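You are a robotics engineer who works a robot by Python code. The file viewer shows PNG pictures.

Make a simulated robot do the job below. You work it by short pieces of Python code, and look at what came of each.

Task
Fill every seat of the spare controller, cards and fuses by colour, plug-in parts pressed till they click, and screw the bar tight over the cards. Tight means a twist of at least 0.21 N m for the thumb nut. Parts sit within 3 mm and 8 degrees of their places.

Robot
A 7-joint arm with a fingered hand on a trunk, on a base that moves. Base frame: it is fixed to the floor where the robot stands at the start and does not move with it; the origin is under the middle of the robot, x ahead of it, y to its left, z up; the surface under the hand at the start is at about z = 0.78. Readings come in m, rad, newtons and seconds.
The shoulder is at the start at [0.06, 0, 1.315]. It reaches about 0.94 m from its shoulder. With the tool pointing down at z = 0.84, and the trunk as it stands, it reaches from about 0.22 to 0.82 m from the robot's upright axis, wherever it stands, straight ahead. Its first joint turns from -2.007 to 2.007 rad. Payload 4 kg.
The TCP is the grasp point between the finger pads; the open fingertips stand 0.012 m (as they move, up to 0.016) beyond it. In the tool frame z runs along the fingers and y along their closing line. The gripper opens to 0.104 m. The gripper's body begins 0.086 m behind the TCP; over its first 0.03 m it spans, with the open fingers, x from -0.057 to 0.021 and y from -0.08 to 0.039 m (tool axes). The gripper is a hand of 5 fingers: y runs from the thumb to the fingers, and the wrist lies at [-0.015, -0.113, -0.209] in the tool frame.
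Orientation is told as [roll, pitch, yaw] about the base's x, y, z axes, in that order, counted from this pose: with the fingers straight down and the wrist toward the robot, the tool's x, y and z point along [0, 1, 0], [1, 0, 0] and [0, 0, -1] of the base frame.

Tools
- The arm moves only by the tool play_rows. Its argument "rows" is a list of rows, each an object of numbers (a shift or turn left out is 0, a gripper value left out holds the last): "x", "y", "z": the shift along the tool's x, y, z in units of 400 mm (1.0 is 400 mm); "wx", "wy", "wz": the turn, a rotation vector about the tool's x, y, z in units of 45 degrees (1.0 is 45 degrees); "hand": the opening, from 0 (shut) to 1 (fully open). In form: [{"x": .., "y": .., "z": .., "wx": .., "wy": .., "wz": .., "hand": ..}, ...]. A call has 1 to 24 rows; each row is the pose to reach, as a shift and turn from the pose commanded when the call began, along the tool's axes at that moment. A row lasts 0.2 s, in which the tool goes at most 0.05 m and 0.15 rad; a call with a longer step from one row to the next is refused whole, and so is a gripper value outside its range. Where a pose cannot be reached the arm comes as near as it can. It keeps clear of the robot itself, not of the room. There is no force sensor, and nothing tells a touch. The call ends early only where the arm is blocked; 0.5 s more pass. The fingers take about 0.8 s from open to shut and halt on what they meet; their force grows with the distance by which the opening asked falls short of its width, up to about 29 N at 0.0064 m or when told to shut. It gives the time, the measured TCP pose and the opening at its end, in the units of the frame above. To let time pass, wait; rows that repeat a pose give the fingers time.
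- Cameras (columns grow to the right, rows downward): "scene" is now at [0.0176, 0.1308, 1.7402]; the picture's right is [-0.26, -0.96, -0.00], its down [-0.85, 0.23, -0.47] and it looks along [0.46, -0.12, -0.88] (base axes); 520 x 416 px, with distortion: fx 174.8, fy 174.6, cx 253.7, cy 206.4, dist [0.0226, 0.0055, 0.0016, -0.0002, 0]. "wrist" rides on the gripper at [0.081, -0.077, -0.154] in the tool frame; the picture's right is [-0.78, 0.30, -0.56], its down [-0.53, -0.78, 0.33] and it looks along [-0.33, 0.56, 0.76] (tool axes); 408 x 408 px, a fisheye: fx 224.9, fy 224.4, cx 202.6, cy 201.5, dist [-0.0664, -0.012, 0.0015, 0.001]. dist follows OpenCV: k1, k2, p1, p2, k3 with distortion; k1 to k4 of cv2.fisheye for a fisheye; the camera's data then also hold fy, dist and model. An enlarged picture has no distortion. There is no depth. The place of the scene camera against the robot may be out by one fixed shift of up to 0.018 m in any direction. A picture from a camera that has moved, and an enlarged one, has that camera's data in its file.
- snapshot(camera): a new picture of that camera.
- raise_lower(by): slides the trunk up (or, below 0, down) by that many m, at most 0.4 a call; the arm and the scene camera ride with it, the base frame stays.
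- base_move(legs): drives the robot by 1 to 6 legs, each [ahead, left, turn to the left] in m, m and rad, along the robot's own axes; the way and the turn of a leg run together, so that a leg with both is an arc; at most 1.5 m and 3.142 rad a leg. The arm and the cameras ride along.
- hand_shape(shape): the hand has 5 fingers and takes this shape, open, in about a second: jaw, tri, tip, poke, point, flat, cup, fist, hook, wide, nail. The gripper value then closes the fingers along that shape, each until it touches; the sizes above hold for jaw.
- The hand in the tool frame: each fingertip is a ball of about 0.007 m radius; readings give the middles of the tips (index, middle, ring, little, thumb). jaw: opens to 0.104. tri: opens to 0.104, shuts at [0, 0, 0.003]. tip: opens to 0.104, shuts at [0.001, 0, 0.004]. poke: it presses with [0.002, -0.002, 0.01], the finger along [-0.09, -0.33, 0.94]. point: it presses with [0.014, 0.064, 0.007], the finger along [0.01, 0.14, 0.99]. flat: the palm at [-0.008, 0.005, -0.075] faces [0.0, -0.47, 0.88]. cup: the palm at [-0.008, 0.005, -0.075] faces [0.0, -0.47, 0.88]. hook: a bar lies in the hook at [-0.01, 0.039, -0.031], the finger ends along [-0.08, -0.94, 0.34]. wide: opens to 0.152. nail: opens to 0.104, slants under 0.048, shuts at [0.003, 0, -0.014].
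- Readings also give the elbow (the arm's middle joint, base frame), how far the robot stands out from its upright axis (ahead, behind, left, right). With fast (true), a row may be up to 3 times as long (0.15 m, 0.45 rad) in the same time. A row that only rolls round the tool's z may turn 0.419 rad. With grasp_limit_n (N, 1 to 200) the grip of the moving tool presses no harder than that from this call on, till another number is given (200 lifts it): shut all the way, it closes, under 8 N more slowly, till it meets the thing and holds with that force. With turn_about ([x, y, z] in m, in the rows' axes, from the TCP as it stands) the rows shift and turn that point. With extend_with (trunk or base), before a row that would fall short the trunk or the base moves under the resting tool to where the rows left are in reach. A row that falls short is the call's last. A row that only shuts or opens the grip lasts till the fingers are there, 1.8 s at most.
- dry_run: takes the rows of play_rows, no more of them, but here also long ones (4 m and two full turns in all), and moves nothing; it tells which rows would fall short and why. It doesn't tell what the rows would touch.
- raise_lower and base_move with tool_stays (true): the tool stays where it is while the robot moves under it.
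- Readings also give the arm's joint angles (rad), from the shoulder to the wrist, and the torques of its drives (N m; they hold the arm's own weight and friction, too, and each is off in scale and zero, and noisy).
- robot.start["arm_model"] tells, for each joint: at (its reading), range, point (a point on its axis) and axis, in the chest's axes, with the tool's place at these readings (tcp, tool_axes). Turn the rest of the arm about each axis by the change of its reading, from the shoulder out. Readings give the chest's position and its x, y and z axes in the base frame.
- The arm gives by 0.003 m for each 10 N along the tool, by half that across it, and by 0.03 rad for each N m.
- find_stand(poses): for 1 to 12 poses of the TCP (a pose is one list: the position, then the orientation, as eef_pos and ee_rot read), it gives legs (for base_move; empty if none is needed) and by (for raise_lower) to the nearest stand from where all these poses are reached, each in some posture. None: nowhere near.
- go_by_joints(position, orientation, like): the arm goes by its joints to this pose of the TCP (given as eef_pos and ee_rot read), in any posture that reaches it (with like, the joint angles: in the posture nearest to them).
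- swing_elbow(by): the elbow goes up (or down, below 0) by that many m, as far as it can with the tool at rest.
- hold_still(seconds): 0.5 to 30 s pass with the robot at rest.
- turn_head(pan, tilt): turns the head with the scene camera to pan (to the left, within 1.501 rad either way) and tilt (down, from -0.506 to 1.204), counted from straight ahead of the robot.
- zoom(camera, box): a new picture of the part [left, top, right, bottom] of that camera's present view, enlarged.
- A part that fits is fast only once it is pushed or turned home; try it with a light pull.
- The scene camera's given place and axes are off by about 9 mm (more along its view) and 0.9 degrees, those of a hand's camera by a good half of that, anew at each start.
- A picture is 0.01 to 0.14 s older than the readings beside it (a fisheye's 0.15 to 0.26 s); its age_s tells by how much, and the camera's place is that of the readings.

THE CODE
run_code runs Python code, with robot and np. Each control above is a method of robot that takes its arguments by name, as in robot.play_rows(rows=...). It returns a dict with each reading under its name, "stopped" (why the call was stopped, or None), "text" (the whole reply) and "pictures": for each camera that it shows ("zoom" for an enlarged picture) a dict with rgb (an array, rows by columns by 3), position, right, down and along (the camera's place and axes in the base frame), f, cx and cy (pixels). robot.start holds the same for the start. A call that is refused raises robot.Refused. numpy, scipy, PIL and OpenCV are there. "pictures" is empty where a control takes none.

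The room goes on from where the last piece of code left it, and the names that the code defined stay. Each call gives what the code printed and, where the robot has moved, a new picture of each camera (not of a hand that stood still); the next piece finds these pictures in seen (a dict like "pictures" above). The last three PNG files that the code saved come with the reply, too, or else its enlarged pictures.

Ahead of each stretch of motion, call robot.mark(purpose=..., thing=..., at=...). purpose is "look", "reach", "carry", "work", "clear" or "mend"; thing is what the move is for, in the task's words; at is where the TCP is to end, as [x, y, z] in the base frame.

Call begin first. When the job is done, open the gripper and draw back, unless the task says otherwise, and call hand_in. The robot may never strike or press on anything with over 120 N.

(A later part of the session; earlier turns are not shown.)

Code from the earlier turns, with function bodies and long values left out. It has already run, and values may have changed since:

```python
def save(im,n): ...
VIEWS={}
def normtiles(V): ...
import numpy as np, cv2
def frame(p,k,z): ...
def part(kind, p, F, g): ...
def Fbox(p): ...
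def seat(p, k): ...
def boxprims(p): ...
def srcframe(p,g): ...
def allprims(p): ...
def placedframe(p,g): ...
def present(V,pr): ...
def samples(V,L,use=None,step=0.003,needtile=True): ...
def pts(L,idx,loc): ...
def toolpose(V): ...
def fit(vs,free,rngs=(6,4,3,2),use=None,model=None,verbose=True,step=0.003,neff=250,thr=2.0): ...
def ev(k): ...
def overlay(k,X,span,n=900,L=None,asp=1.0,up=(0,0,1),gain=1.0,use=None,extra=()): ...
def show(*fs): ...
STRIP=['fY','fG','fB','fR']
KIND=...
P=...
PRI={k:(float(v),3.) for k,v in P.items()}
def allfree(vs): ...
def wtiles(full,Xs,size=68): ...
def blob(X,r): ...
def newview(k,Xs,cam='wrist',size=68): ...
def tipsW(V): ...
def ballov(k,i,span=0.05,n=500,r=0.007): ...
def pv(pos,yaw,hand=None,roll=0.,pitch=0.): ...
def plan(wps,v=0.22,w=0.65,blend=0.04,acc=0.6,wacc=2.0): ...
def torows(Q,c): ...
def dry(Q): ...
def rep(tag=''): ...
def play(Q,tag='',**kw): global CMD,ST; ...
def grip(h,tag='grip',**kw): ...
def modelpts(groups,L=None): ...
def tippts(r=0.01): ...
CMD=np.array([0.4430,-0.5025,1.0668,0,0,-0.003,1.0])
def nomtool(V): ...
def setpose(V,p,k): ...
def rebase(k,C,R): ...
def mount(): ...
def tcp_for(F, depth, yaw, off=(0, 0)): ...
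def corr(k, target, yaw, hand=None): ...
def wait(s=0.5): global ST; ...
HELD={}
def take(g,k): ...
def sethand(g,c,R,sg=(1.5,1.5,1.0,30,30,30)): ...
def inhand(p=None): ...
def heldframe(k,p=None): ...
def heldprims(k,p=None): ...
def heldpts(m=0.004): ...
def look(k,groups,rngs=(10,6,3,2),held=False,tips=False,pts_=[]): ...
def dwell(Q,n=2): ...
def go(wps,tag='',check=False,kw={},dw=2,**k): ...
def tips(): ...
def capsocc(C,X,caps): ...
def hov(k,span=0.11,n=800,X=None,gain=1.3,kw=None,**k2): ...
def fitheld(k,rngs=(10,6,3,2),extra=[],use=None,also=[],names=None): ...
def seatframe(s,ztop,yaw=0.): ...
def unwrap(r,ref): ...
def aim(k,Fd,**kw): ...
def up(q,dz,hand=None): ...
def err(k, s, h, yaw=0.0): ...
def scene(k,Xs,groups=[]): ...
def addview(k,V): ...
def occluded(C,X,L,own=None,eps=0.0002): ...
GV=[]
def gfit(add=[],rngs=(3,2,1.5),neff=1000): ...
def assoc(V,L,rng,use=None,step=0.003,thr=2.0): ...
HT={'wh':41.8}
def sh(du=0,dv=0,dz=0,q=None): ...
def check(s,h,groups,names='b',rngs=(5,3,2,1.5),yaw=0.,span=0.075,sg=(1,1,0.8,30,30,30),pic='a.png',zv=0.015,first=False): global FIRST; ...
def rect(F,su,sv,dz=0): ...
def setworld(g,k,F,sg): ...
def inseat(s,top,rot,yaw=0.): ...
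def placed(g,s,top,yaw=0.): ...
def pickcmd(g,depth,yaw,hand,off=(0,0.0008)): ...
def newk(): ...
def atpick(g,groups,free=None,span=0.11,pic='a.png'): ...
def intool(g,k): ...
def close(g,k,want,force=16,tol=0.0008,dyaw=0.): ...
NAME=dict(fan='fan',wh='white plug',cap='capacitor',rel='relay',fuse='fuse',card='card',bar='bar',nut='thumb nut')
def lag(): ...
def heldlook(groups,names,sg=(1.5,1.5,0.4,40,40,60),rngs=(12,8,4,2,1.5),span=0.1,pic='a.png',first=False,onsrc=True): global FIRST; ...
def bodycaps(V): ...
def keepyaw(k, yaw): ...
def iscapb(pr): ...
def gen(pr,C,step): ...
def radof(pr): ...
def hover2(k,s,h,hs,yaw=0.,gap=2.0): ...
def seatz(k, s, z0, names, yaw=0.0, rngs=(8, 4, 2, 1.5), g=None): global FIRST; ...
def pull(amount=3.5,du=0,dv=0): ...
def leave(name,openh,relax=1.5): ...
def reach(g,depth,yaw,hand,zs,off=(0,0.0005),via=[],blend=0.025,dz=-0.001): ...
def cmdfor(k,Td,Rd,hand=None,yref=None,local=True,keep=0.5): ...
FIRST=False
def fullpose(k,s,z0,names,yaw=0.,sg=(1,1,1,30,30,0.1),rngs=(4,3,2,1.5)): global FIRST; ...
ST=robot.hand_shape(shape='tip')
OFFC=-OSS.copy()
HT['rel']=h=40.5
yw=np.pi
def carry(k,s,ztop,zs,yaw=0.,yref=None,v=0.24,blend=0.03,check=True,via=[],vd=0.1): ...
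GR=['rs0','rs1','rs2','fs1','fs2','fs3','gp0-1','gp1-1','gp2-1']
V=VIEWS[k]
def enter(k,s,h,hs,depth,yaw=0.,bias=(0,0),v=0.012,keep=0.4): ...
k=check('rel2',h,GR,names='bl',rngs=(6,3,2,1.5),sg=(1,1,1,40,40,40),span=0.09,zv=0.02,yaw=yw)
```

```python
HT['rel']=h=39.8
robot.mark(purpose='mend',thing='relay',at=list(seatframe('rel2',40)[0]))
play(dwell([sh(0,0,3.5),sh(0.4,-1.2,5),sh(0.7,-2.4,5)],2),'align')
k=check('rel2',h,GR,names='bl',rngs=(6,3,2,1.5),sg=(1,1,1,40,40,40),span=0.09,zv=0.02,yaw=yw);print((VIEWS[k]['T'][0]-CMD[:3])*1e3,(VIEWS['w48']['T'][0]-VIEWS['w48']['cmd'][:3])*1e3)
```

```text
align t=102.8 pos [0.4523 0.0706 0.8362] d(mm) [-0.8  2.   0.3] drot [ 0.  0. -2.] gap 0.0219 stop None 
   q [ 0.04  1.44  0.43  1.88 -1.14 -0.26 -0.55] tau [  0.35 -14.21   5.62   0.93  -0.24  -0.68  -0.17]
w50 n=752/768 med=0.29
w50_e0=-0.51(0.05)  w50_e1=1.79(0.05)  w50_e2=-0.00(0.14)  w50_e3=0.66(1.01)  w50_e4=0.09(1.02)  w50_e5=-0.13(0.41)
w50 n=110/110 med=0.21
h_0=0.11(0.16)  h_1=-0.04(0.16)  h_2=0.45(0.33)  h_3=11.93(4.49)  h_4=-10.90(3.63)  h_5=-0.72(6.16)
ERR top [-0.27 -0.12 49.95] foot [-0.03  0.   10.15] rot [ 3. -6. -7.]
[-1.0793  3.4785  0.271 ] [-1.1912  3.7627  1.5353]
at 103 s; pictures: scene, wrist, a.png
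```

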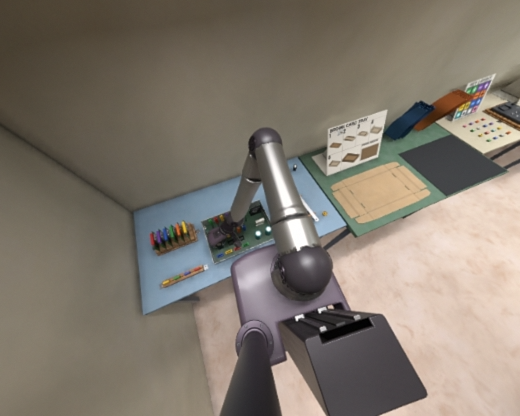

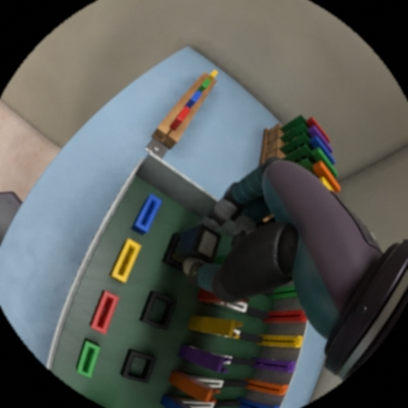

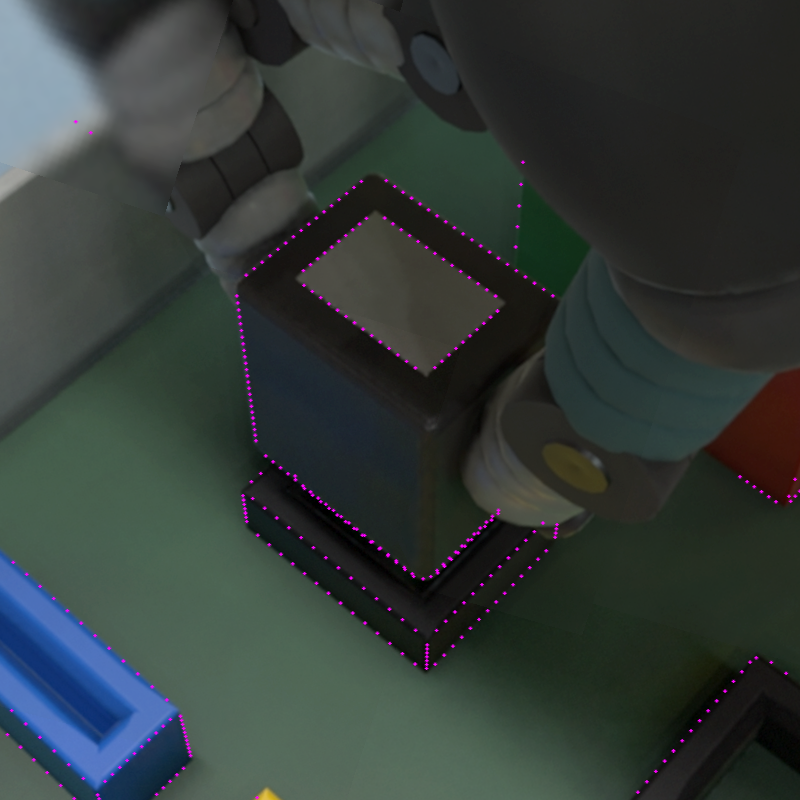

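```python
robot.mark(purpose='work',thing='relay',at=list(seatframe('rel2',30)[0]))
l0=0.3
go([sh(0,0,-11)],'press',v=0.015);print('lag',lag()-l0);tips()
k=check('rel2',h,GR,names='bl',rngs=(8,4,2,1.5),sg=(1,1,1.5,40,40,40),span=0.09,zv=0.02,yaw=yw,first=True)
```

```text
press t=104.1 pos [0.4537 0.0715 0.8291] d(mm) [0.6 2.9 4.2] drot [ 3. -3. -4.] gap 0.0223 stop None 
   q [ 0.03  1.46  0.42  1.86 -1.14 -0.27 -0.55] tau [ -0.05 -11.71   2.39  -0.33  -0.12   0.08  -0.28]
lag 3.878937895591428
   tips [[0.1, 18.5, 3.6], [-8.6, -3.1, -59.2], [-1.1, -19.7, 3.0]] gap 0.0223 t 104.1
w51 n=767/779 med=0.38
w51_e0=-0.99(0.05)  w51_e1=1.16(0.04)  w51_e2=0.03(0.13)  w51_e3=0.03(0.97)  w51_e4=0.11(1.06)  w51_e5=0.33(0.42)
w51 n=110/110 med=0.17
h_0=-0.16(0.18)  h_1=0.22(0.18)  h_2=-0.70(0.35)  h_3=9.06(4.96)  h_4=21.59(3.77)  h_5=-1.86(6.61)
ERR top [ 0.59  0.19 44.13] foot [0.04 0.02 4.33] rot [-4. 14. -5.]
at 104 s; pictures: scene, wrist, a.png
```

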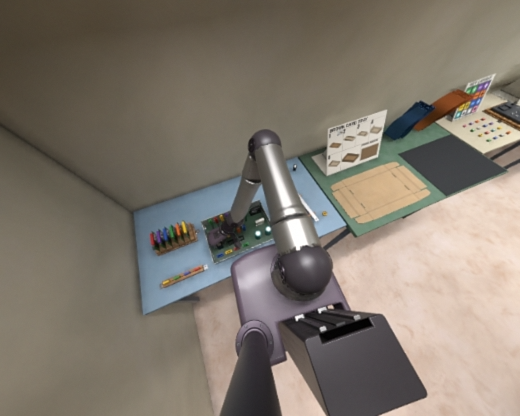

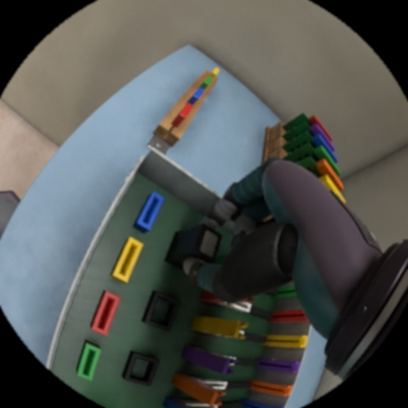

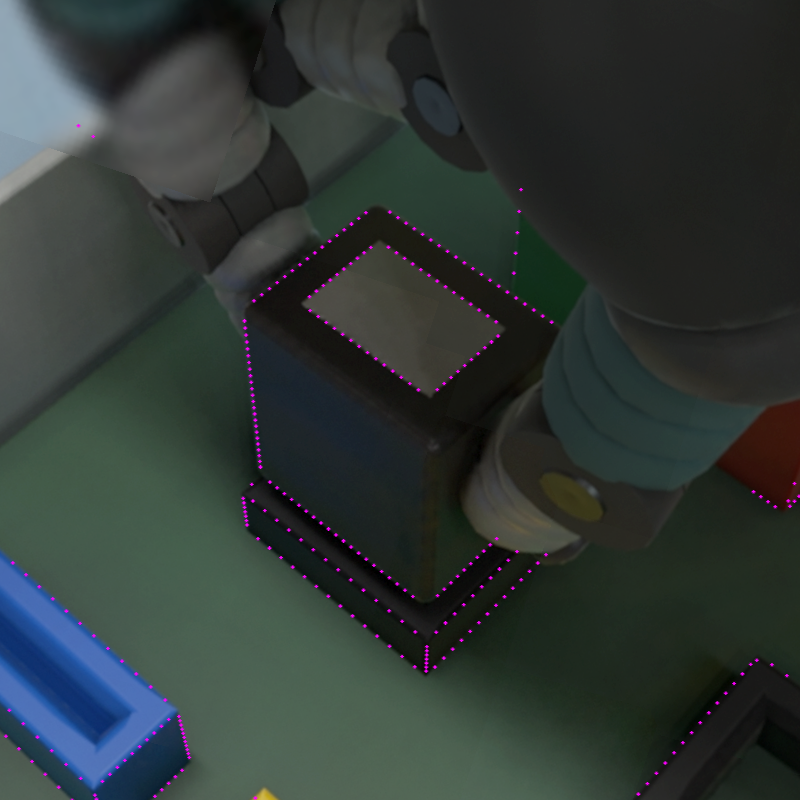

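```python
go([sh(-1.2,-0.4,-11.5)],'press',v=0.018,dw=3);print('lag',lag()-l0);tips()
k=newk();look(k,GR,held=True,rngs=(8,5,3,2));SGR=(1,1,1,30,30,30);fullpose(k,'rel2',40.3,'bl',yw,sg=SGR,rngs=(8,4,2,1.5));k1=k
save(hov(k,0.08,700,X=seatframe('rel2',25)[0],gain=1.8),'b.png')
pull(2.5,0.8,0.3)
k=newk();look(k,GR,held=True,rngs=(8,5,3,2));fullpose(k,'rel2',40.3,'bl',yw,sg=SGR);print((VIEWS[k]['T'][0]-CMD[:3])*1e3)
save(hov(k,0.08,700,X=seatframe('rel2',25)[0],gain=1.8),'a.png')
```

```text
press t=105.6 pos [0.4525 0.0708 0.8241] d(mm) [ 0.5  2.7 10.7] drot [ 7. -2. -5.] gap 0.0238 stop None 
   q [ 0.03  1.48  0.42  1.84 -1.14 -0.28 -0.55] tau [-0.24 -8.58 -2.58 -1.21  0.01  1.3  -0.39]
lag 10.378937895591488
   tips [[0.2, 17.9, 3.3], [-8.6, -3.1, -59.2], [0.1, -18.6, 2.6]] gap 0.0238 t 105.6
w52 n=575/583 med=0.29
w52_e0=-0.46(0.05)  w52_e1=1.41(0.04)  w52_e2=-0.58(0.13)  w52_e3=0.99(0.98)  w52_e4=-0.05(1.24)  w52_e5=-0.06(0.41)
w52 n=107/108 med=0.30
h_0=-0.13(0.27)  h_1=0.31(0.27)  h_2=0.21(0.42)  h_3=6.37(6.56)  h_4=7.94(6.56)  h_5=-2.10(7.69)
ERR top [ 0.27  0.41 40.12] foot [-0.05  0.16  0.32] rot [-6.  8.  2.]
pull t=106.7 pos [0.4514 0.0706 0.8273] d(mm) [-1.3  2.1 -0.5] drot [ 0.  0. -5.] gap 0.0221 stop None 
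   q [ 0.04  1.47  0.42  1.86 -1.14 -0.27 -0.55] tau [  0.81 -14.98   5.26   2.46  -0.28  -0.72  -0.2 ]
lag -0.8
w53 n=577/590 med=0.27
w53_e0=0.33(0.05)  w53_e1=1.45(0.04)  w53_e2=-0.75(0.13)  w53_e3=0.29(0.99)  w53_e4=-0.31(1.22)  w53_e5=-0.06(0.42)
w53 n=110/110 med=0.28
h_0=0.04(0.24)  h_1=0.25(0.23)  h_2=0.02(0.40)  h_3=6.73(5.80)  h_4=11.51(5.86)  h_5=-0.51(7.55)
ERR top [ 0.11  0.33 40.29] foot [-0.35  0.07  0.5 ] rot [-7. 12.  1.]
[-0.702   3.5382 -1.1592]
at 107 s; pictures: scene, wrist, b.png, a.png
```

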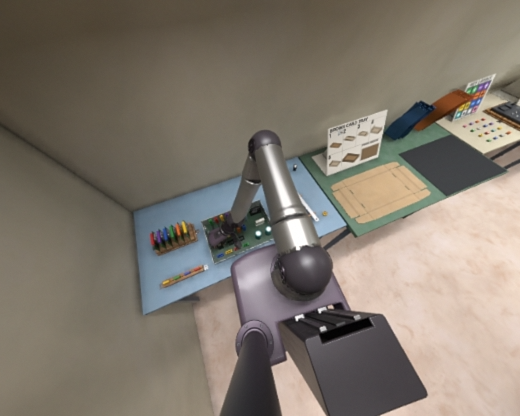

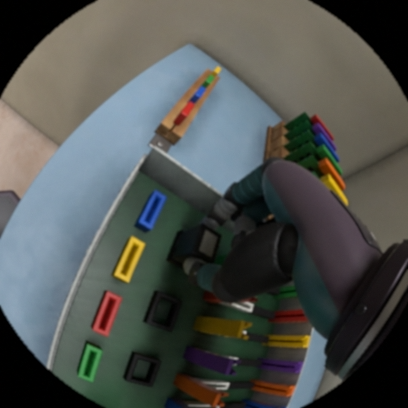

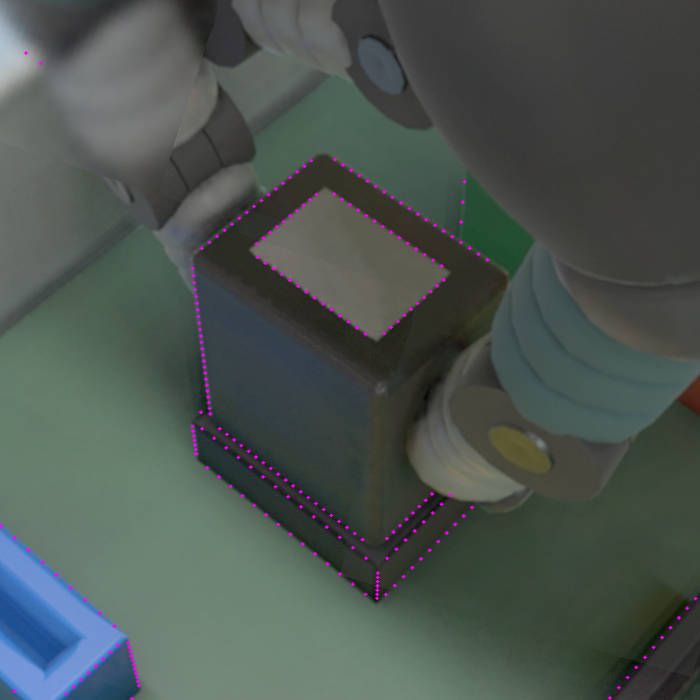

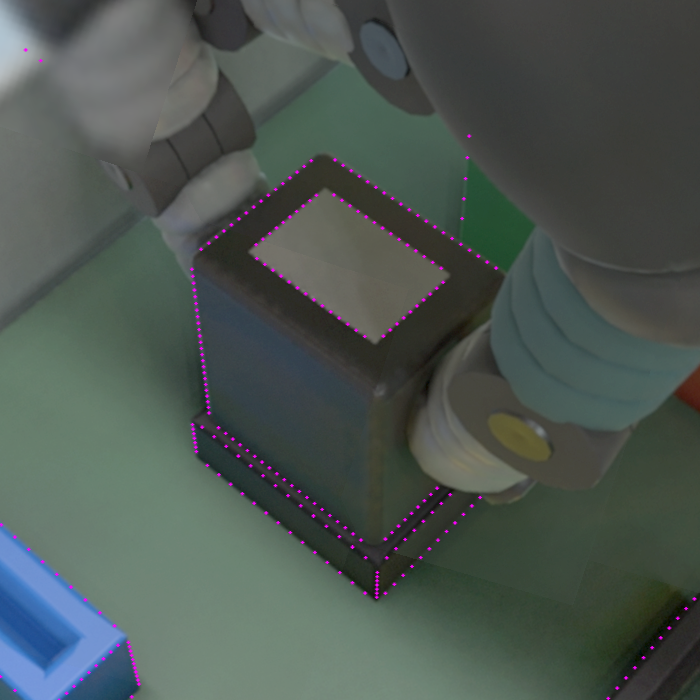

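```python
def labelz(k,s,z0,names,yaw=0.,g=None):
    global FIRST
    g=g or HELD['g'];P['zz']=z0;PRI['zz']=(z0,3.);V=VIEWS[k];ex=V.get('extra',[]);V['extra']=[];S=[q for q in allprims(P) if q.g!=g+'@']
    og=HELD.get('g');HELD['g']=g;FIRST=True
    fit([k],['zz'],rngs=(5,3,2,1.5),model=lambda p:part(KIND[g],p,seatframe(s,p['zz'],yaw),'held')+S,use=lambda pr:pr.g=='held' and pr.n[4:] in names,step=0.0015,neff=150)
    FIRST=False;V['extra']=ex;HELD['g']=og;print(k,'z if centred %.2f'%P['zz']);return P['zz']
for j in ('w52','w53'): labelz(j,'rel2',40.2,'l',yw)
for j in ('w39','w42','w43','w44'): labelz(j,'cap1',61,'l',0,'cap2')
for j in ('w30','w31'): labelz(j,'cap0',61,'l',0,'cap1')
```

```text
w52 n=40/40 med=0.41
w52 z if centred 40.66
w53 n=40/40 med=0.45
w53 z if centred 40.59
w39 n=32/32 med=0.21
w39 z if centred 61.86
w42 n=32/32 med=1.02
w42 z if centred 62.93
w43 n=32/32 med=0.20
w43 z if centred 61.83
w44 n=32/32 med=0.26
w44 z if centred 61.74
w30 n=32/32 med=0.17
w30 z if centred 61.63
w31 n=32/32 med=0.31
w31 z if centred 61.55
at 107 s; pictures: none, as the robot has not moved
```

```python
placed('rel2','rel2',40.3)
leave('relay',0.35,relax=0.5)
def reach(g,depth,yaw,hand,zs,off=(0,0.0005),via=[],blend=0.025,dz=0.,ofs=(0,0,0)):
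    q=pickcmd(g,depth,yaw,hand,off);q[2]+=dz;q[:3]-=np.array(ofs)*1e-3
    robot.mark(purpose='reach',thing=NAME[KIND[g]],at=list(q[:3]))
    a=CMD.copy();a[2]=zs;b=q.copy();b[2]=zs
    Q=plan([a]+via+[b,q],v=[0.18]+[0.24]*(1+len(via))+[0.11],blend=blend,w=0.72);t=dry(Q)
    if not t.startswith('every row'): print(t);raise RuntimeError('reach')
    play(dwell(Q),'to '+g)
reach('rel1',0.013,P['rel1a']*1e-3+np.pi/2,0.43,0.95,off=(-0.0005,0.0012),blend=0.05,ofs=(-1,1.5,0))
k=atpick('rel1',['wr','wb','ns0','st0','gp51'],span=0.09)
```

```text
open t=108.5 pos [0.4526 0.0695 0.8284] d(mm) [-0.1  1.   1.1] drot [ 0.  0. -5.] gap 0.0356 stop None 
   q [ 0.03  1.47  0.42  1.86 -1.14 -0.27 -0.55] tau [  0.12 -14.39   5.35   1.24  -0.17  -0.7   -0.21]
to rel1 t=113.2 pos [ 0.6822 -0.2806  0.8113] d(mm) [-1.4  0.4 -0.8] drot [1. 3. 5.] gap 0.0447 stop None 
   q [ 0.92  1.89  1.12  0.99 -0.84  1.01 -1.75] tau [  0.24 -17.75   8.49   0.72   0.52   0.11  -0.18]
w54 n=1238/1283 med=0.65
w54_e0=-0.34(0.09)  w54_e1=2.01(0.11)  w54_e2=-0.29(0.17)  w54_e3=0.82(0.56)  w54_e4=0.51(0.89)  w54_e5=-1.22(0.41)
w54 part top in tool [ -0.5  -1.7 -10.4] yaw err 0.005 true-cmd [-1.4  2.5 -0.9]
at 113 s; pictures: scene, wrist, a.png
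```

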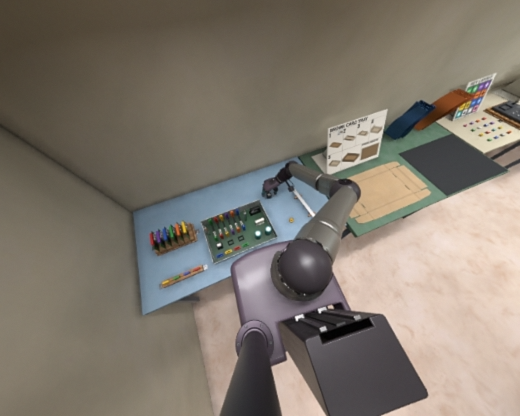

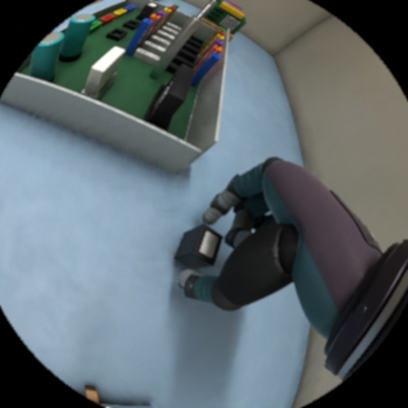

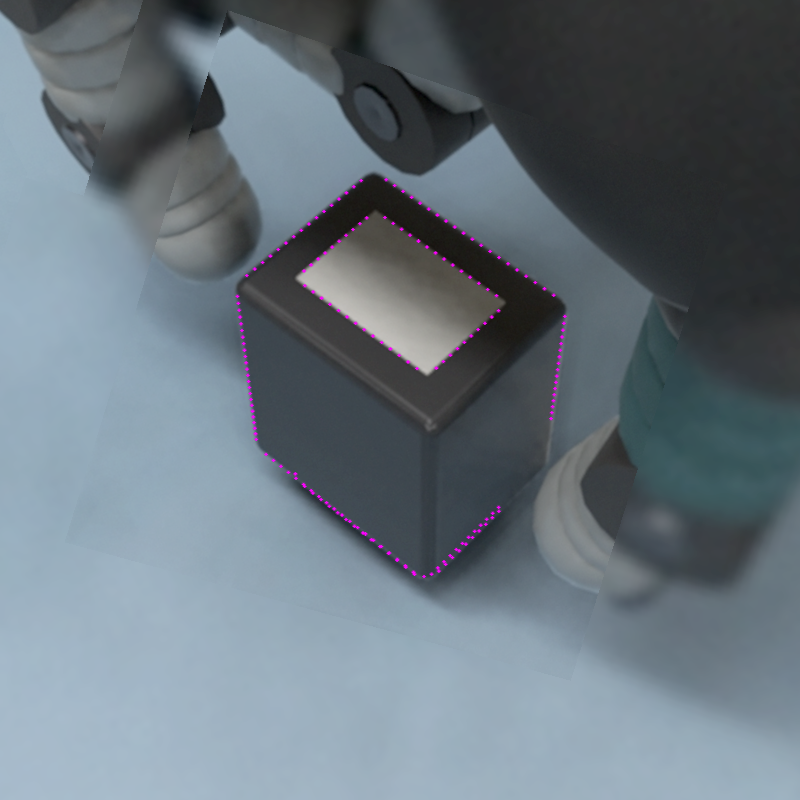

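```python
print(ST['elbow'])
gfit(['w50','w54','w46'],rngs=(3,2,1.5));show('hew0','hew1','hew2','hew3','hew4','hew5','bx','by','bz','ba','tz')
for j in GV:
    if j[0]=='w': print(j,np.round([P[e] for e in ev(j)],1),end='; ')
print();print(intool('rel1','w54')*1e3)
show('fx','fy','fa','f_top','f_p','f_h','fu_u','fu_v','fu_hb','rs_h','cs_h','ws_h','fs_h')
```

```text
[0.3936, -0.4395, 1.2052]
w0 n=2232/2301 med=0.30 s0 n=3292/3323 med=0.20 w1 n=968/988 med=0.21 s1 n=3279/3291 med=0.18 w3 n=1552/1576 med=0.29 w4 n=1237/1253 med=0.34 w5c n=391/396 med=0.30 w9 n=642/683 med=0.34 w17 n=281/285 med=0.19 w13 n=424/455 med=0.40 w45 n=307/318 med=0.25 w27 n=713/721 med=0.26 w34 n=642/652 med=0.21 w19 n=605/688 med=0.34 w25 n=163/163 med=0.23 w32 n=156/159 med=0.35 w50 n=748/766 med=0.27 w54 n=930/955 med=0.48 w46 n=236/241 med=0.35
hew0=-2.56(0.38)  hew1=5.05(0.38)  hew2=4.60(0.30)  hew3=-1.58(0.72)  hew4=-0.36(0.56)  hew5=-0.97(0.87)  bx=554.20(0.45)  by=7.36(0.43)  bz=796.21(0.43)  ba=124.83(1.03)  tz=782.13(0.47)
w0 [ 0.3 -0.7 -0.2 -0.9  0.  -0.5]; w1 [-0.2  1.3  0.3 -0.2 -0.4  0.3]; w3 [ 1.   0.2 -0.2 -0.2  0.5 -0.8]; w4 [ 0.4  0.7  0.6 -0.1  1.9  0.4]; w5c [-0.1 -0.4 -0.5 -0.3  1.  -0.4]; w9 [-1.   1.3 -1.1  0.7  0.4  0.2]; w17 [-0.2 -0.7  0.9 -0.1  0.7 -0.2]; w13 [-0.8 -0.2 -0.4 -0.7 -0.5  0.2]; w45 [ 0.4 -1.1 -0.6 -0.4 -0.3  0.5]; w27 [-0.4 -0.7  0.8 -0.3 -0.5 -0.1]; w34 [ 0.7  0.8  0.2 -0.3 -0.8  0.7]; w19 [-0.  -0.2  1.2  0.2  1.2 -0.2]; w25 [-0.9 -0.2  1.  -0.8  0.1  0.9]; w32 [ 0.3 -1.  -0.1 -0.4 -0.1  0.4]; w50 [-0.1  0.6  0.1  0.7  0.2 -0.1]; w54 [-0.1  1.2 -0.4  0.8  1.6 -0.4]; w46 [ 0.1 -1.  -0.3 -0.   0.1 -1. ]; 
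[ -0.7677  -1.1764 -10.8135]
fx=359.71(0.77)  fy=275.25(0.75)  fa=125.84(4.22)  f_top=35.97(1.71)  f_p=50.20(0.55)  f_h=18.37(1.47)  fu_u=10.44(0.70)  fu_v=28.27(0.67)  fu_hb=15.21(2.12)  rs_h=9.02(0.08)  cs_h=8.85(0.08)  ws_h=10.34(0.09)  fs_h=13.79(0.10)
at 113 s; pictures: none, as the robot has not moved
```

```python
close('rel1',k,(-0.3,-0.7,-10.5),tol=0.0012)
k=heldlook(['wr','wb','ns0'],'bl',sg=(1.5,1.5,0.6,50,50,80),span=0.09,pic='b.png')
OFFC=-np.array([-0.5,2.3,0.5])*1e-3
yw=0.
carry(k,'rel1',P['rs_h']+h+3.5,0.91,yaw=yw,yref=1.7,via=[(0.49,-0.16)])
GR=['rs0','rs1','fs0','fs1','fs2','fs3','gp3-1','gp4-1','gp2-1']
k=check('rel1',h,GR,names='bl',rngs=(10,6,3,2,1.5),sg=(1,1,0.6,50,50,60),span=0.09,zv=0.02,yaw=yw);print((VIEWS[k]['T'][0]-CMD[:3])*1e3,ST['elbow'])
```

```text
shift [0. 0. 0.]
grip t=115.4 pos [ 0.6823 -0.2801  0.8117] d(mm) [-1.3  0.9 -0.4] drot [1. 3. 5.] gap 0.0244 stop None 
   q [ 0.92  1.89  1.12  0.99 -0.84  1.   -1.75] tau [  0.14 -17.54   8.57   0.43   0.57   0.12  -0.21]
   tips [[-0.3, 17.2, 3.7], [-8.1, -3.8, -56.4], [-0.2, -19.7, 1.8]] gap 0.0244 t 115.4
w55 n=630/634 med=0.60
w55_e0=-0.07(0.09)  w55_e1=1.16(0.16)  w55_e2=-0.20(0.22)  w55_e3=0.48(0.59)  w55_e4=0.09(0.93)  w55_e5=-1.03(0.40)
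w55 n=108/109 med=0.12
h_0=0.27(0.18)  h_1=0.46(0.21)  h_2=-0.33(0.34)  h_3=17.38(5.49)  h_4=4.85(3.51)  h_5=-1.05(5.65)
w55 inhand [ -0.5  -1.  -10.5]
carry t=119.8 pos [0.46   0.012  0.8385] d(mm) [0.1 2.6 1. ] drot [-1.  3.  2.] gap 0.0244 stop None 
   q [ 0.5   1.59  0.66  1.92 -1.41  0.09 -0.66] tau [  0.47 -12.83   7.36   2.57  -0.04  -0.58  -0.24]
   tips [[-0.3, 17.2, 3.7], [-8.1, -2.7, -58.9], [-0.2, -19.7, 1.8]] gap 0.0244 t 119.8
w56 n=765/807 med=0.34
w56_e0=-0.71(0.05)  w56_e1=0.80(0.05)  w56_e2=-0.22(0.12)  w56_e3=0.16(1.01)  w56_e4=0.94(0.99)  w56_e5=-1.40(0.43)
w56 n=109/109 med=0.39
h_0=-0.18(0.17)  h_1=0.01(0.18)  h_2=0.10(0.33)  h_3=2.47(4.81)  h_4=3.52(3.73)  h_5=-6.49(6.83)
ERR top [ 0.46  1.21 52.37] foot [ 0.22  1.14 12.57] rot [-2.  6.  7.]
[-0.4527  3.4806  0.6559] [0.5009, -0.3386, 1.3035]
at 120 s; pictures: scene, wrist, b.png, a.png
```

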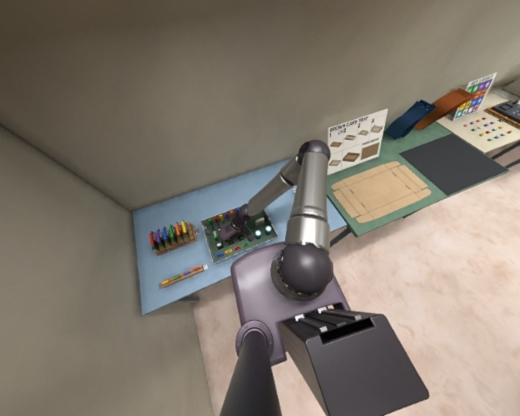

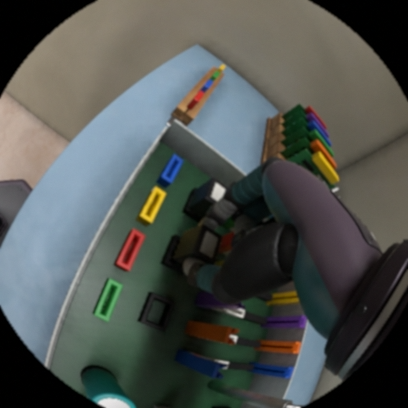

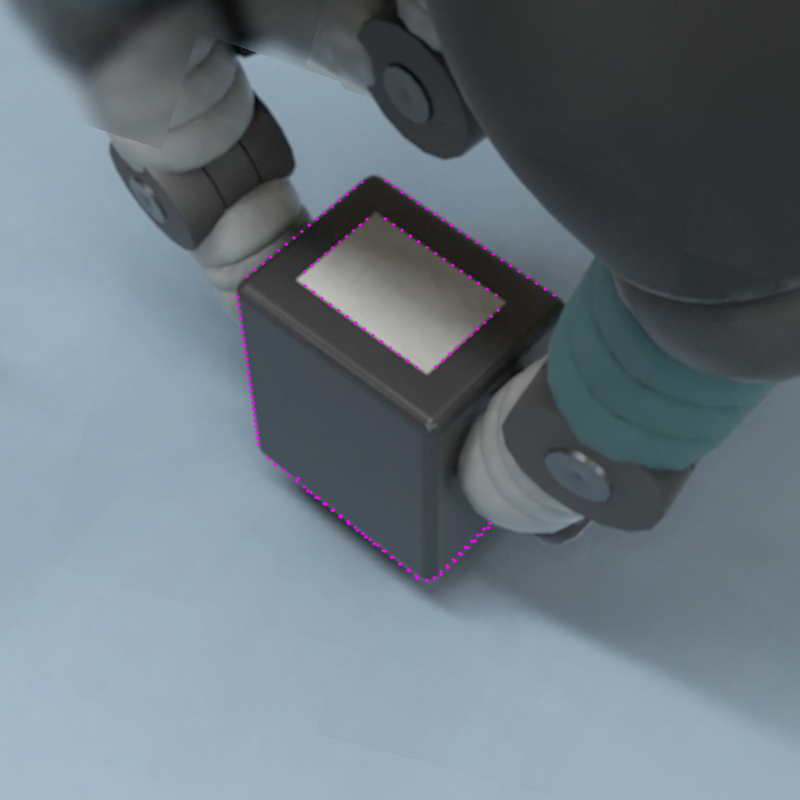

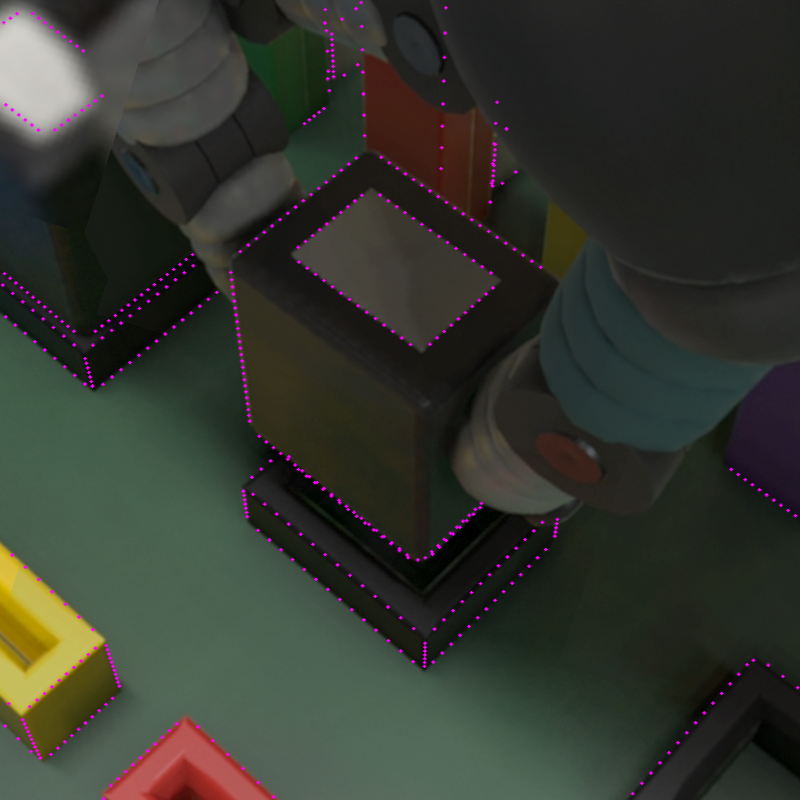

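```python
def part_in(e,hs,into,gain=0.85,name='relay',s='rel1',v=0.015,rot=False):
    top,foot,r=e;du,dv=-foot[0]*gain,-foot[1]*gain
    robot.mark(purpose='work',thing=name,at=list(seatframe(s,30)[0]))
    go([sh(du,dv,-(foot[2]-hs-1.5)),sh(du,dv,-(foot[2]-hs+into))],'enter',v=[0.012,v],blend=0.0004);print('lag',round(lag(),1))
e=err(k,'rel1',h,yw);part_in(e,8.3,6.5)
k=check('rel1',h,GR,names='bl',rngs=(8,4,2,1.5),sg=(1,1,1.5,40,40,40),span=0.09,zv=0.02,yaw=yw,first=True)
```

```text
ERR top [ 0.46  1.21 52.37] foot [ 0.22  1.14 12.57] rot [-2.  6.  7.]
enter t=121.1 pos [0.4604 0.0114 0.8302] d(mm) [0.6 3.  3.5] drot [ 1.  4. -0.] gap 0.0249 stop None 
   q [ 0.5   1.61  0.66  1.9  -1.41  0.1  -0.68] tau [  0.57 -11.39   3.94   0.15  -0.12   0.13  -0.35]
lag 3.5
w57 n=683/730 med=0.32
w57_e0=-1.34(0.04)  w57_e1=0.63(0.04)  w57_e2=-0.04(0.11)  w57_e3=0.60(1.00)  w57_e4=0.37(1.01)  w57_e5=-0.51(0.41)
w57 n=108/108 med=0.26
h_0=-0.23(0.20)  h_1=0.27(0.20)  h_2=-0.63(0.39)  h_3=5.87(5.13)  h_4=-7.74(3.83)  h_5=4.91(7.08)
ERR top [ 0.11  0.38 44.87] foot [0.2  0.12 5.07] rot [-6. -2.  1.]
at 121 s; pictures: scene, wrist, a.png
```

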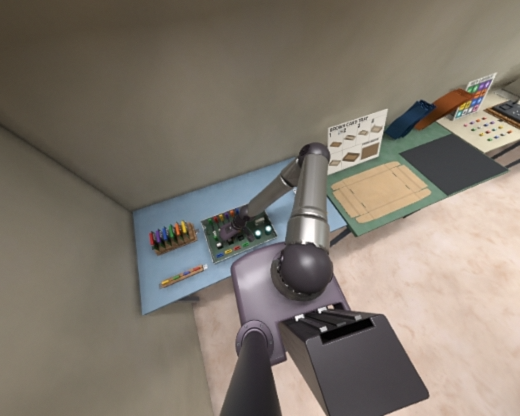

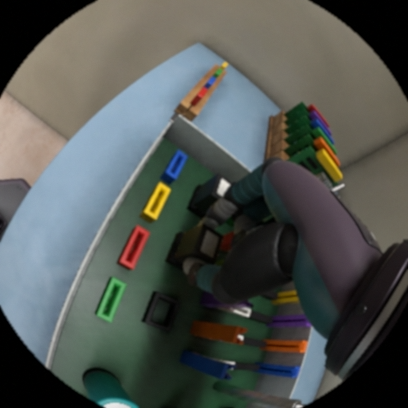

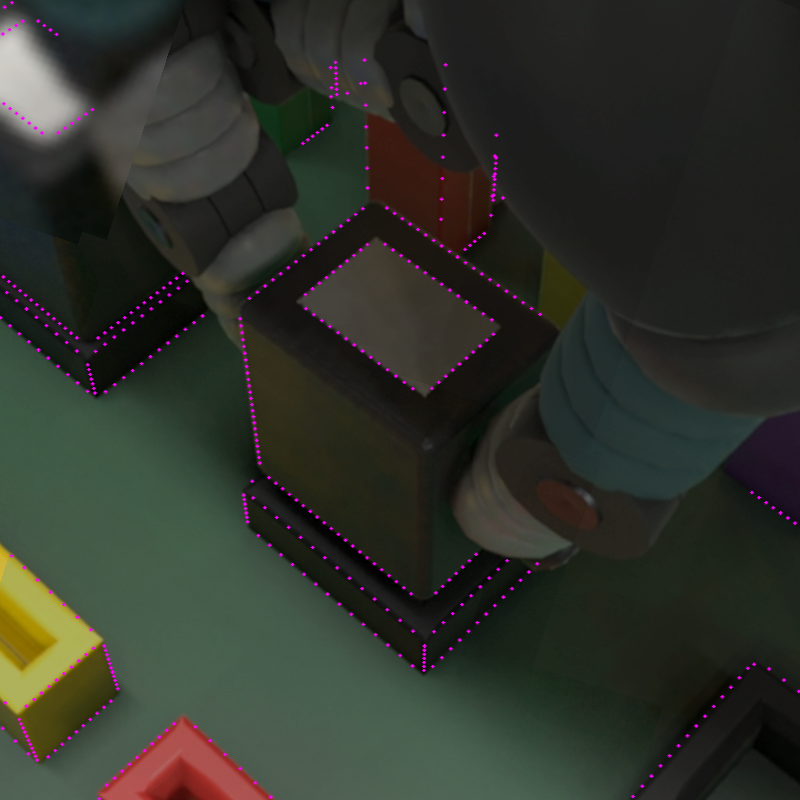

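```python
def home(s,dz,G,names,z0,yaw,du=0,dv=0,amount=3.5,lab='l',sg=(1,1,1,30,30,30),span=0.08,zv=25):
    go([sh(du,dv,-dz)],'press',v=0.018,dw=3);print('lag',round(lag()-l0,1));tips()
    k1=newk();look(k1,G,held=True,rngs=(8,5,3,2));fullpose(k1,s,z0,names,yaw,sg=sg,rngs=(8,4,2,1.5));z1=labelz(k1,s,z0,lab,yaw)
    im1=hov(k1,span,600,X=seatframe(s,zv)[0],gain=1.6)
    pull(amount,-du*0.7,-dv*0.7)
    k2=newk();look(k2,G,held=True,rngs=(8,5,3,2));fullpose(k2,s,z0,names,yaw,sg=sg);z2=labelz(k2,s,z0,lab,yaw);print('true-cmd',(VIEWS[k2]['T'][0]-CMD[:3])*1e3,'rise %.2f'%(z2-z1))
    save(np.hstack([im1,hov(k2,span,600,X=seatframe(s,zv)[0],gain=1.6)]),'a.png');return k2
l0=0.3
k=home('rel1',12.5,GR,'bl',40.3,yw,du=-0.7,dv=-0.4)
```

```text
press t=122.6 pos [0.458  0.0109 0.8234] d(mm) [-1.2  3.   9.2] drot [ 6.  0. -1.] gap 0.0261 stop None 
   q [ 0.51  1.64  0.66  1.88 -1.41  0.1  -0.7 ] tau [-0.14 -9.9  -2.64 -2.02 -0.39  1.15 -0.36]
lag 8.9
   tips [[0.0, 17.7, 2.5], [-8.1, -2.7, -58.9], [0.0, -19.0, 2.3]] gap 0.0261 t 122.6
w58 n=545/582 med=0.24
w58_e0=0.66(0.04)  w58_e1=0.69(0.04)  w58_e2=0.35(0.11)  w58_e3=0.56(0.98)  w58_e4=-0.19(1.23)  w58_e5=-1.27(0.43)
w58 n=107/107 med=0.38
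h_0=0.18(0.24)  h_1=0.15(0.24)  h_2=-0.25(0.40)  h_3=1.48(5.56)  h_4=10.00(5.28)  h_5=-3.94(7.88)
ERR top [-0.02  0.17 40.54] foot [-0.41  0.11  0.75] rot [-2. 10.  4.]
w58 n=40/40 med=0.48
w58 z if centred 40.66
pull t=123.7 pos [0.4599 0.0105 0.827 ] d(mm) [ 0.3  2.2 -1.1] drot [ 1.  6. -1.] gap 0.0242 stop None 
   q [ 0.5   1.62  0.66  1.89 -1.4   0.1  -0.69] tau [  0.14 -14.49   7.99   3.61  -0.07  -0.85  -0.14]
lag -1.4
w59 n=685/720 med=0.34
w59_e0=-1.03(0.04)  w59_e1=0.55(0.04)  w59_e2=-0.87(0.11)  w59_e3=-0.35(0.97)  w59_e4=-0.32(1.02)  w59_e5=0.16(0.40)
w59 n=109/109 med=0.44
h_0=0.19(0.22)  h_1=0.07(0.21)  h_2=-0.34(0.38)  h_3=1.42(5.28)  h_4=13.35(5.21)  h_5=-3.02(7.35)
ERR top [-0.    0.09 40.63] foot [-0.53  0.03  0.83] rot [-1. 13.  3.]
w59 n=40/40 med=0.16
w59 z if centred 40.70
true-cmd [-0.4124  2.7288 -1.8016] rise 0.05
at 124 s; pictures: scene, wrist, a.png
```

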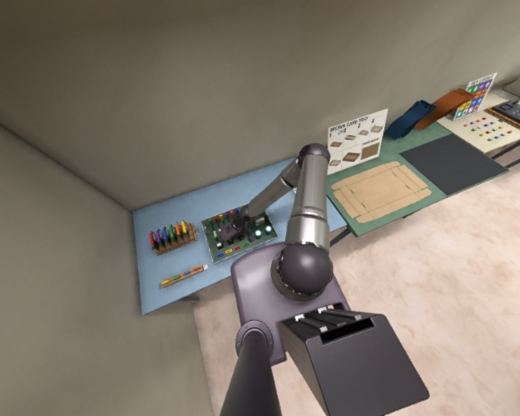

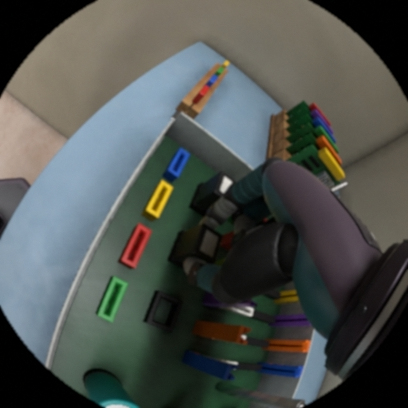

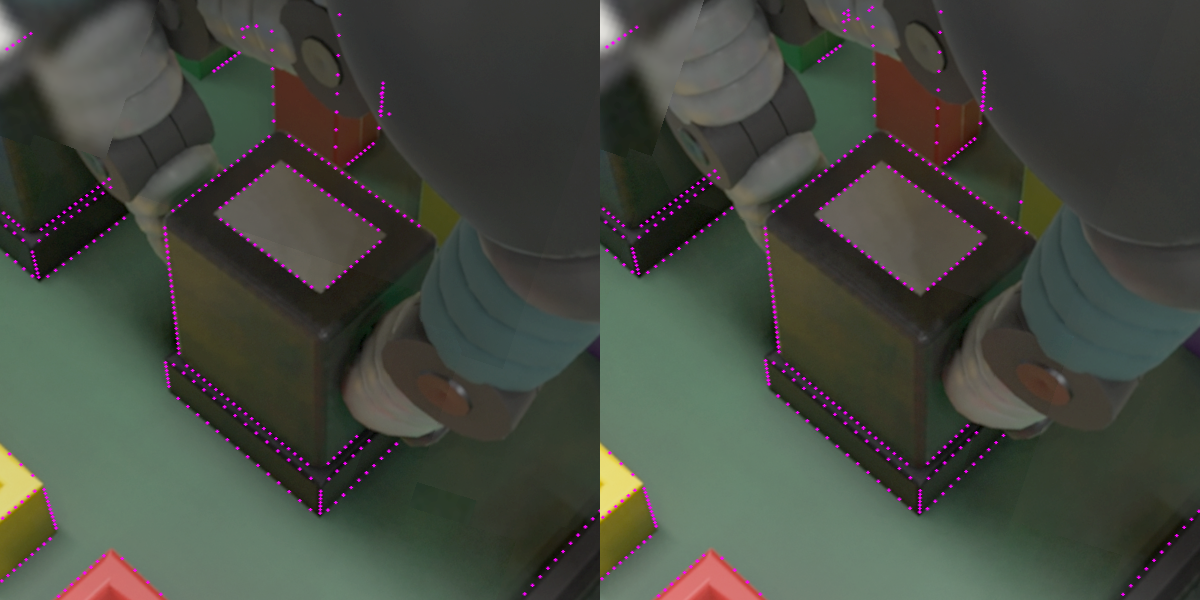

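```python
placed('rel1','rel1',40.5)
leave('relay',0.35,relax=1.0)
OFFC=-np.array([0.0,0.0,0.0])*1e-3
q=pickcmd('rel3',0.013,P['rel3a']*1e-3-np.pi/2,0.45,(0,0.0007));print(q)
a=CMD.copy();a[2]=0.905;b=q.copy();b[2]=0.885
m=a+(b-a)*0.3;m[:2]=(0.49,-0.16);m[2]=0.91
Q=plan([a,m,b,q],v=[0.18,0.24,0.24,0.11],blend=[0.03,0.12,0.03],w=0.72);print(len(Q),dry(Q))
```

```text
open t=125.1 pos [0.4585 0.0097 0.8284] d(mm) [-1.1  1.4  1.3] drot [ 1.  4. -0.] gap 0.0359 stop None 
   q [ 0.5   1.62  0.65  1.89 -1.4   0.1  -0.69] tau [  0.14 -12.84   7.19   2.94  -0.04  -0.64  -0.22]
[ 0.8513 -0.5193  0.8123  0.      0.     -0.4856  0.45  ]
21 every row is in reach
fingertips at the last pose, as now bent (base frame): [[0.874, -0.53, 0.808], [0.843, -0.524, 0.86], [0.833, -0.537, 0.869], [0.827, -0.547, 0.874], [0.828, -0.506, 0.809]]
at 125 s; pictures: scene, wrist
```

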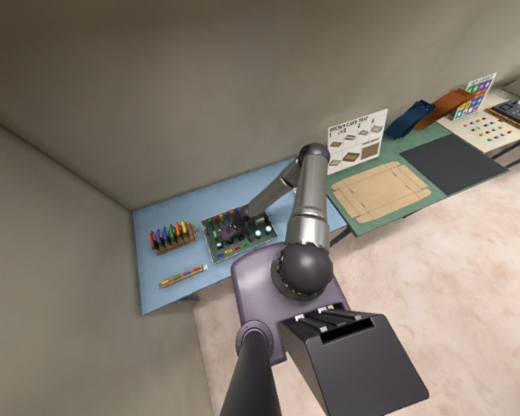

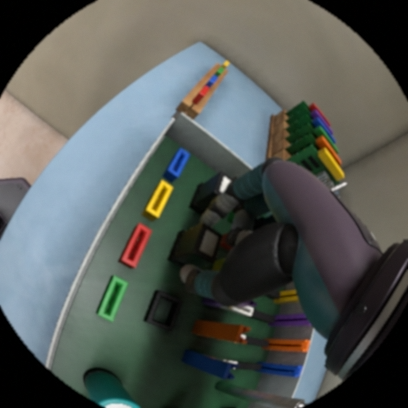

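```python
robot.mark(purpose='reach',thing='relay',at=list(q[:3]))
play(dwell(Q),'to rel3');print(ST['elbow'],ST['chest position'])
k=atpick('rel3',['bar'],span=0.09)
```

```text
to rel3 t=130.7 pos [ 0.8487 -0.5185  0.8111] d(mm) [-2.6  0.8 -1.2] drot [ 1.  3. -0.] gap 0.0455 stop None 
   q [ 0.57  1.85  0.39  0.32 -0.55  0.36  0.13] tau [  0.3  -22.2    1.1   -8.99  -0.14  -0.84  -0.18]
[0.473, -0.3558, 1.2106] [0.1338, -0.1716, 1.3094]
w60 n=117/119 med=0.21
w60_e0=0.85(0.06)  w60_e1=0.41(0.18)  w60_e2=-0.63(0.25)  w60_e3=-0.27(1.39)  w60_e4=-0.13(1.36)  w60_e5=0.51(1.46)
w60 part top in tool [ -0.8   0.8 -10.9] yaw err 0.003 true-cmd [-1.   1.4 -1.4]
at 131 s; pictures: scene, wrist, a.png
```

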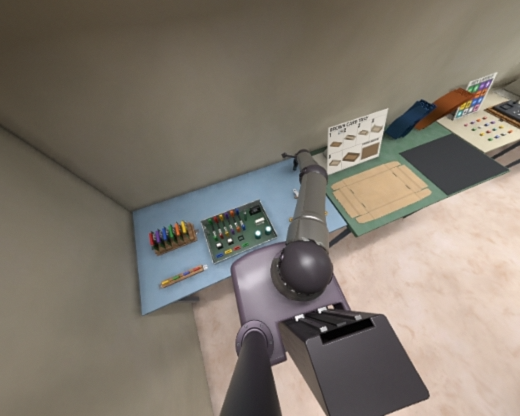

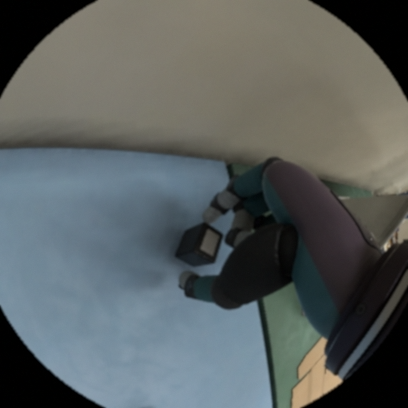

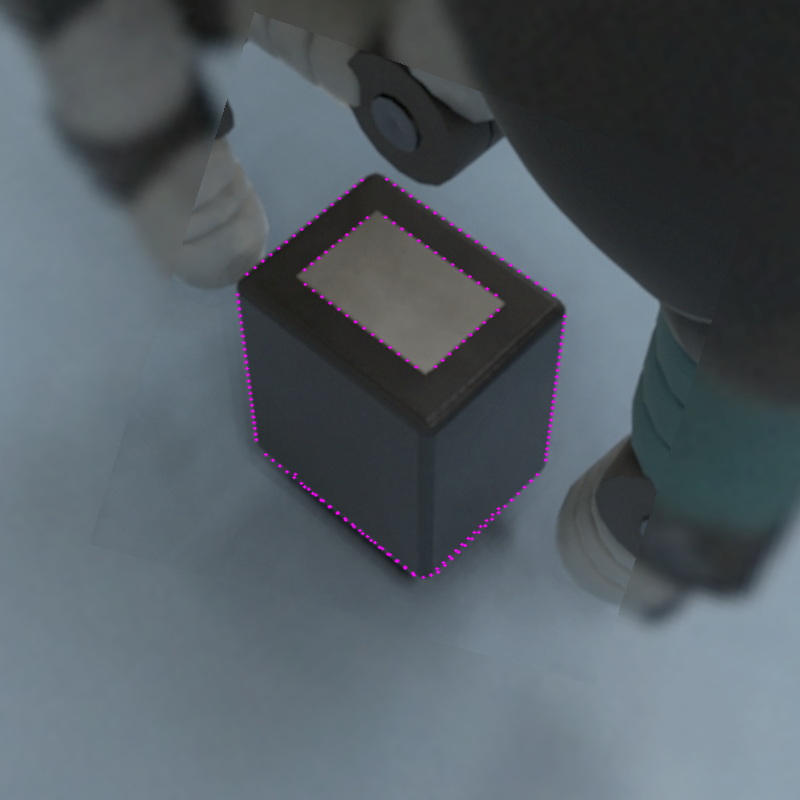

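```python
close('rel3',k,(-0.3,-0.7,-10.5),tol=0.0012)
def heldonly(names,sg=(1.5,1.5,0.6,50,50,80),rngs=(12,8,4,2,1.5),span=0.09,pic='b.png',first=False):
    global FIRST
    k=newk();V=newview(k,heldpts());c_,R_=inhand();sethand(HELD['g'],c_,R_,sg=sg)
    FIRST=first;fitheld(k,rngs=rngs,names=names);FIRST=False;print(k,'inhand',np.round(inhand()[0]*1e3,1))
    if pic: save(hov(k,span,600,gain=1.5),pic)
    return k
k=heldonly('bl',sg=(1.5,1.5,1.2,50,50,80))
OFFC=-np.array([-0.5,3.0,0.5])*1e-3
yw=np.pi
carry(k,'rel0',P['rs_h']+h+3.5,0.91,yaw=yw,yref=1.7,via=[(0.49,-0.18)])
GR=['rs0','fs0','fs1','fs2','gp5-1','gp4-1','cs1']
k=check('rel0',h,GR,names='bl',rngs=(10,6,3,2,1.5),sg=(1,1,1,50,50,60),span=0.09,zv=0.02,yaw=yw);print((VIEWS[k]['T'][0]-CMD[:3])*1e3,ST['elbow'])
```

```text
shift [0.  1.5 0. ]
grip t=132.9 pos [ 0.8522 -0.5188  0.8109] d(mm) [-0.4  1.1 -1.4] drot [-1.  3.  2.] gap 0.021 stop None 
   q [ 0.57  1.86  0.41  0.29 -0.54  0.37  0.11] tau [  0.16 -22.13   1.23  -9.54  -0.12  -0.82  -0.18]
   tips [[0.4, 17.5, 3.8], [-7.8, -4.4, -55.8], [-0.1, -19.2, 3.1]] gap 0.021 t 132.9
w61 n=109/109 med=0.22
h_0=0.28(0.19)  h_1=0.24(0.22)  h_2=0.55(0.36)  h_3=9.25(5.15)  h_4=-1.64(3.82)  h_5=18.40(5.80)
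w61 inhand [ -0.4  -0.3 -10.3]
carry t=139.5 pos [ 0.4661 -0.0501  0.838 ] d(mm) [-1.4  1.4  0.3] drot [4. 0. 2.] gap 0.0206 stop None 
   q [ 0.85  1.73  0.8   1.91 -1.36  0.4  -1.  ] tau [  0.17 -12.6    8.13   4.36   0.17  -0.46  -0.17]
   tips [[0.4, 17.5, 3.8], [-6.8, -1.2, -58.7], [0.4, -19.3, 3.0]] gap 0.0206 t 139.5
w62 n=526/548 med=0.49
w62_e0=-0.38(0.05)  w62_e1=0.34(0.05)  w62_e2=0.12(0.13)  w62_e3=0.26(1.00)  w62_e4=0.96(1.15)  w62_e5=0.59(0.47)
w62 n=108/108 med=0.22
h_0=-0.62(0.18)  h_1=0.16(0.18)  h_2=0.39(0.36)  h_3=21.49(4.70)  h_4=-7.58(3.69)  h_5=-26.17(6.61)
ERR top [-0.08 -0.96 51.57] foot [ 0.22 -1.65 11.77] rot [-17.  -7.  28.]
[-0.9225  1.5311  0.1279] [0.4217, -0.43, 1.2557]
at 139 s; pictures: scene, wrist, b.png, a.png
```

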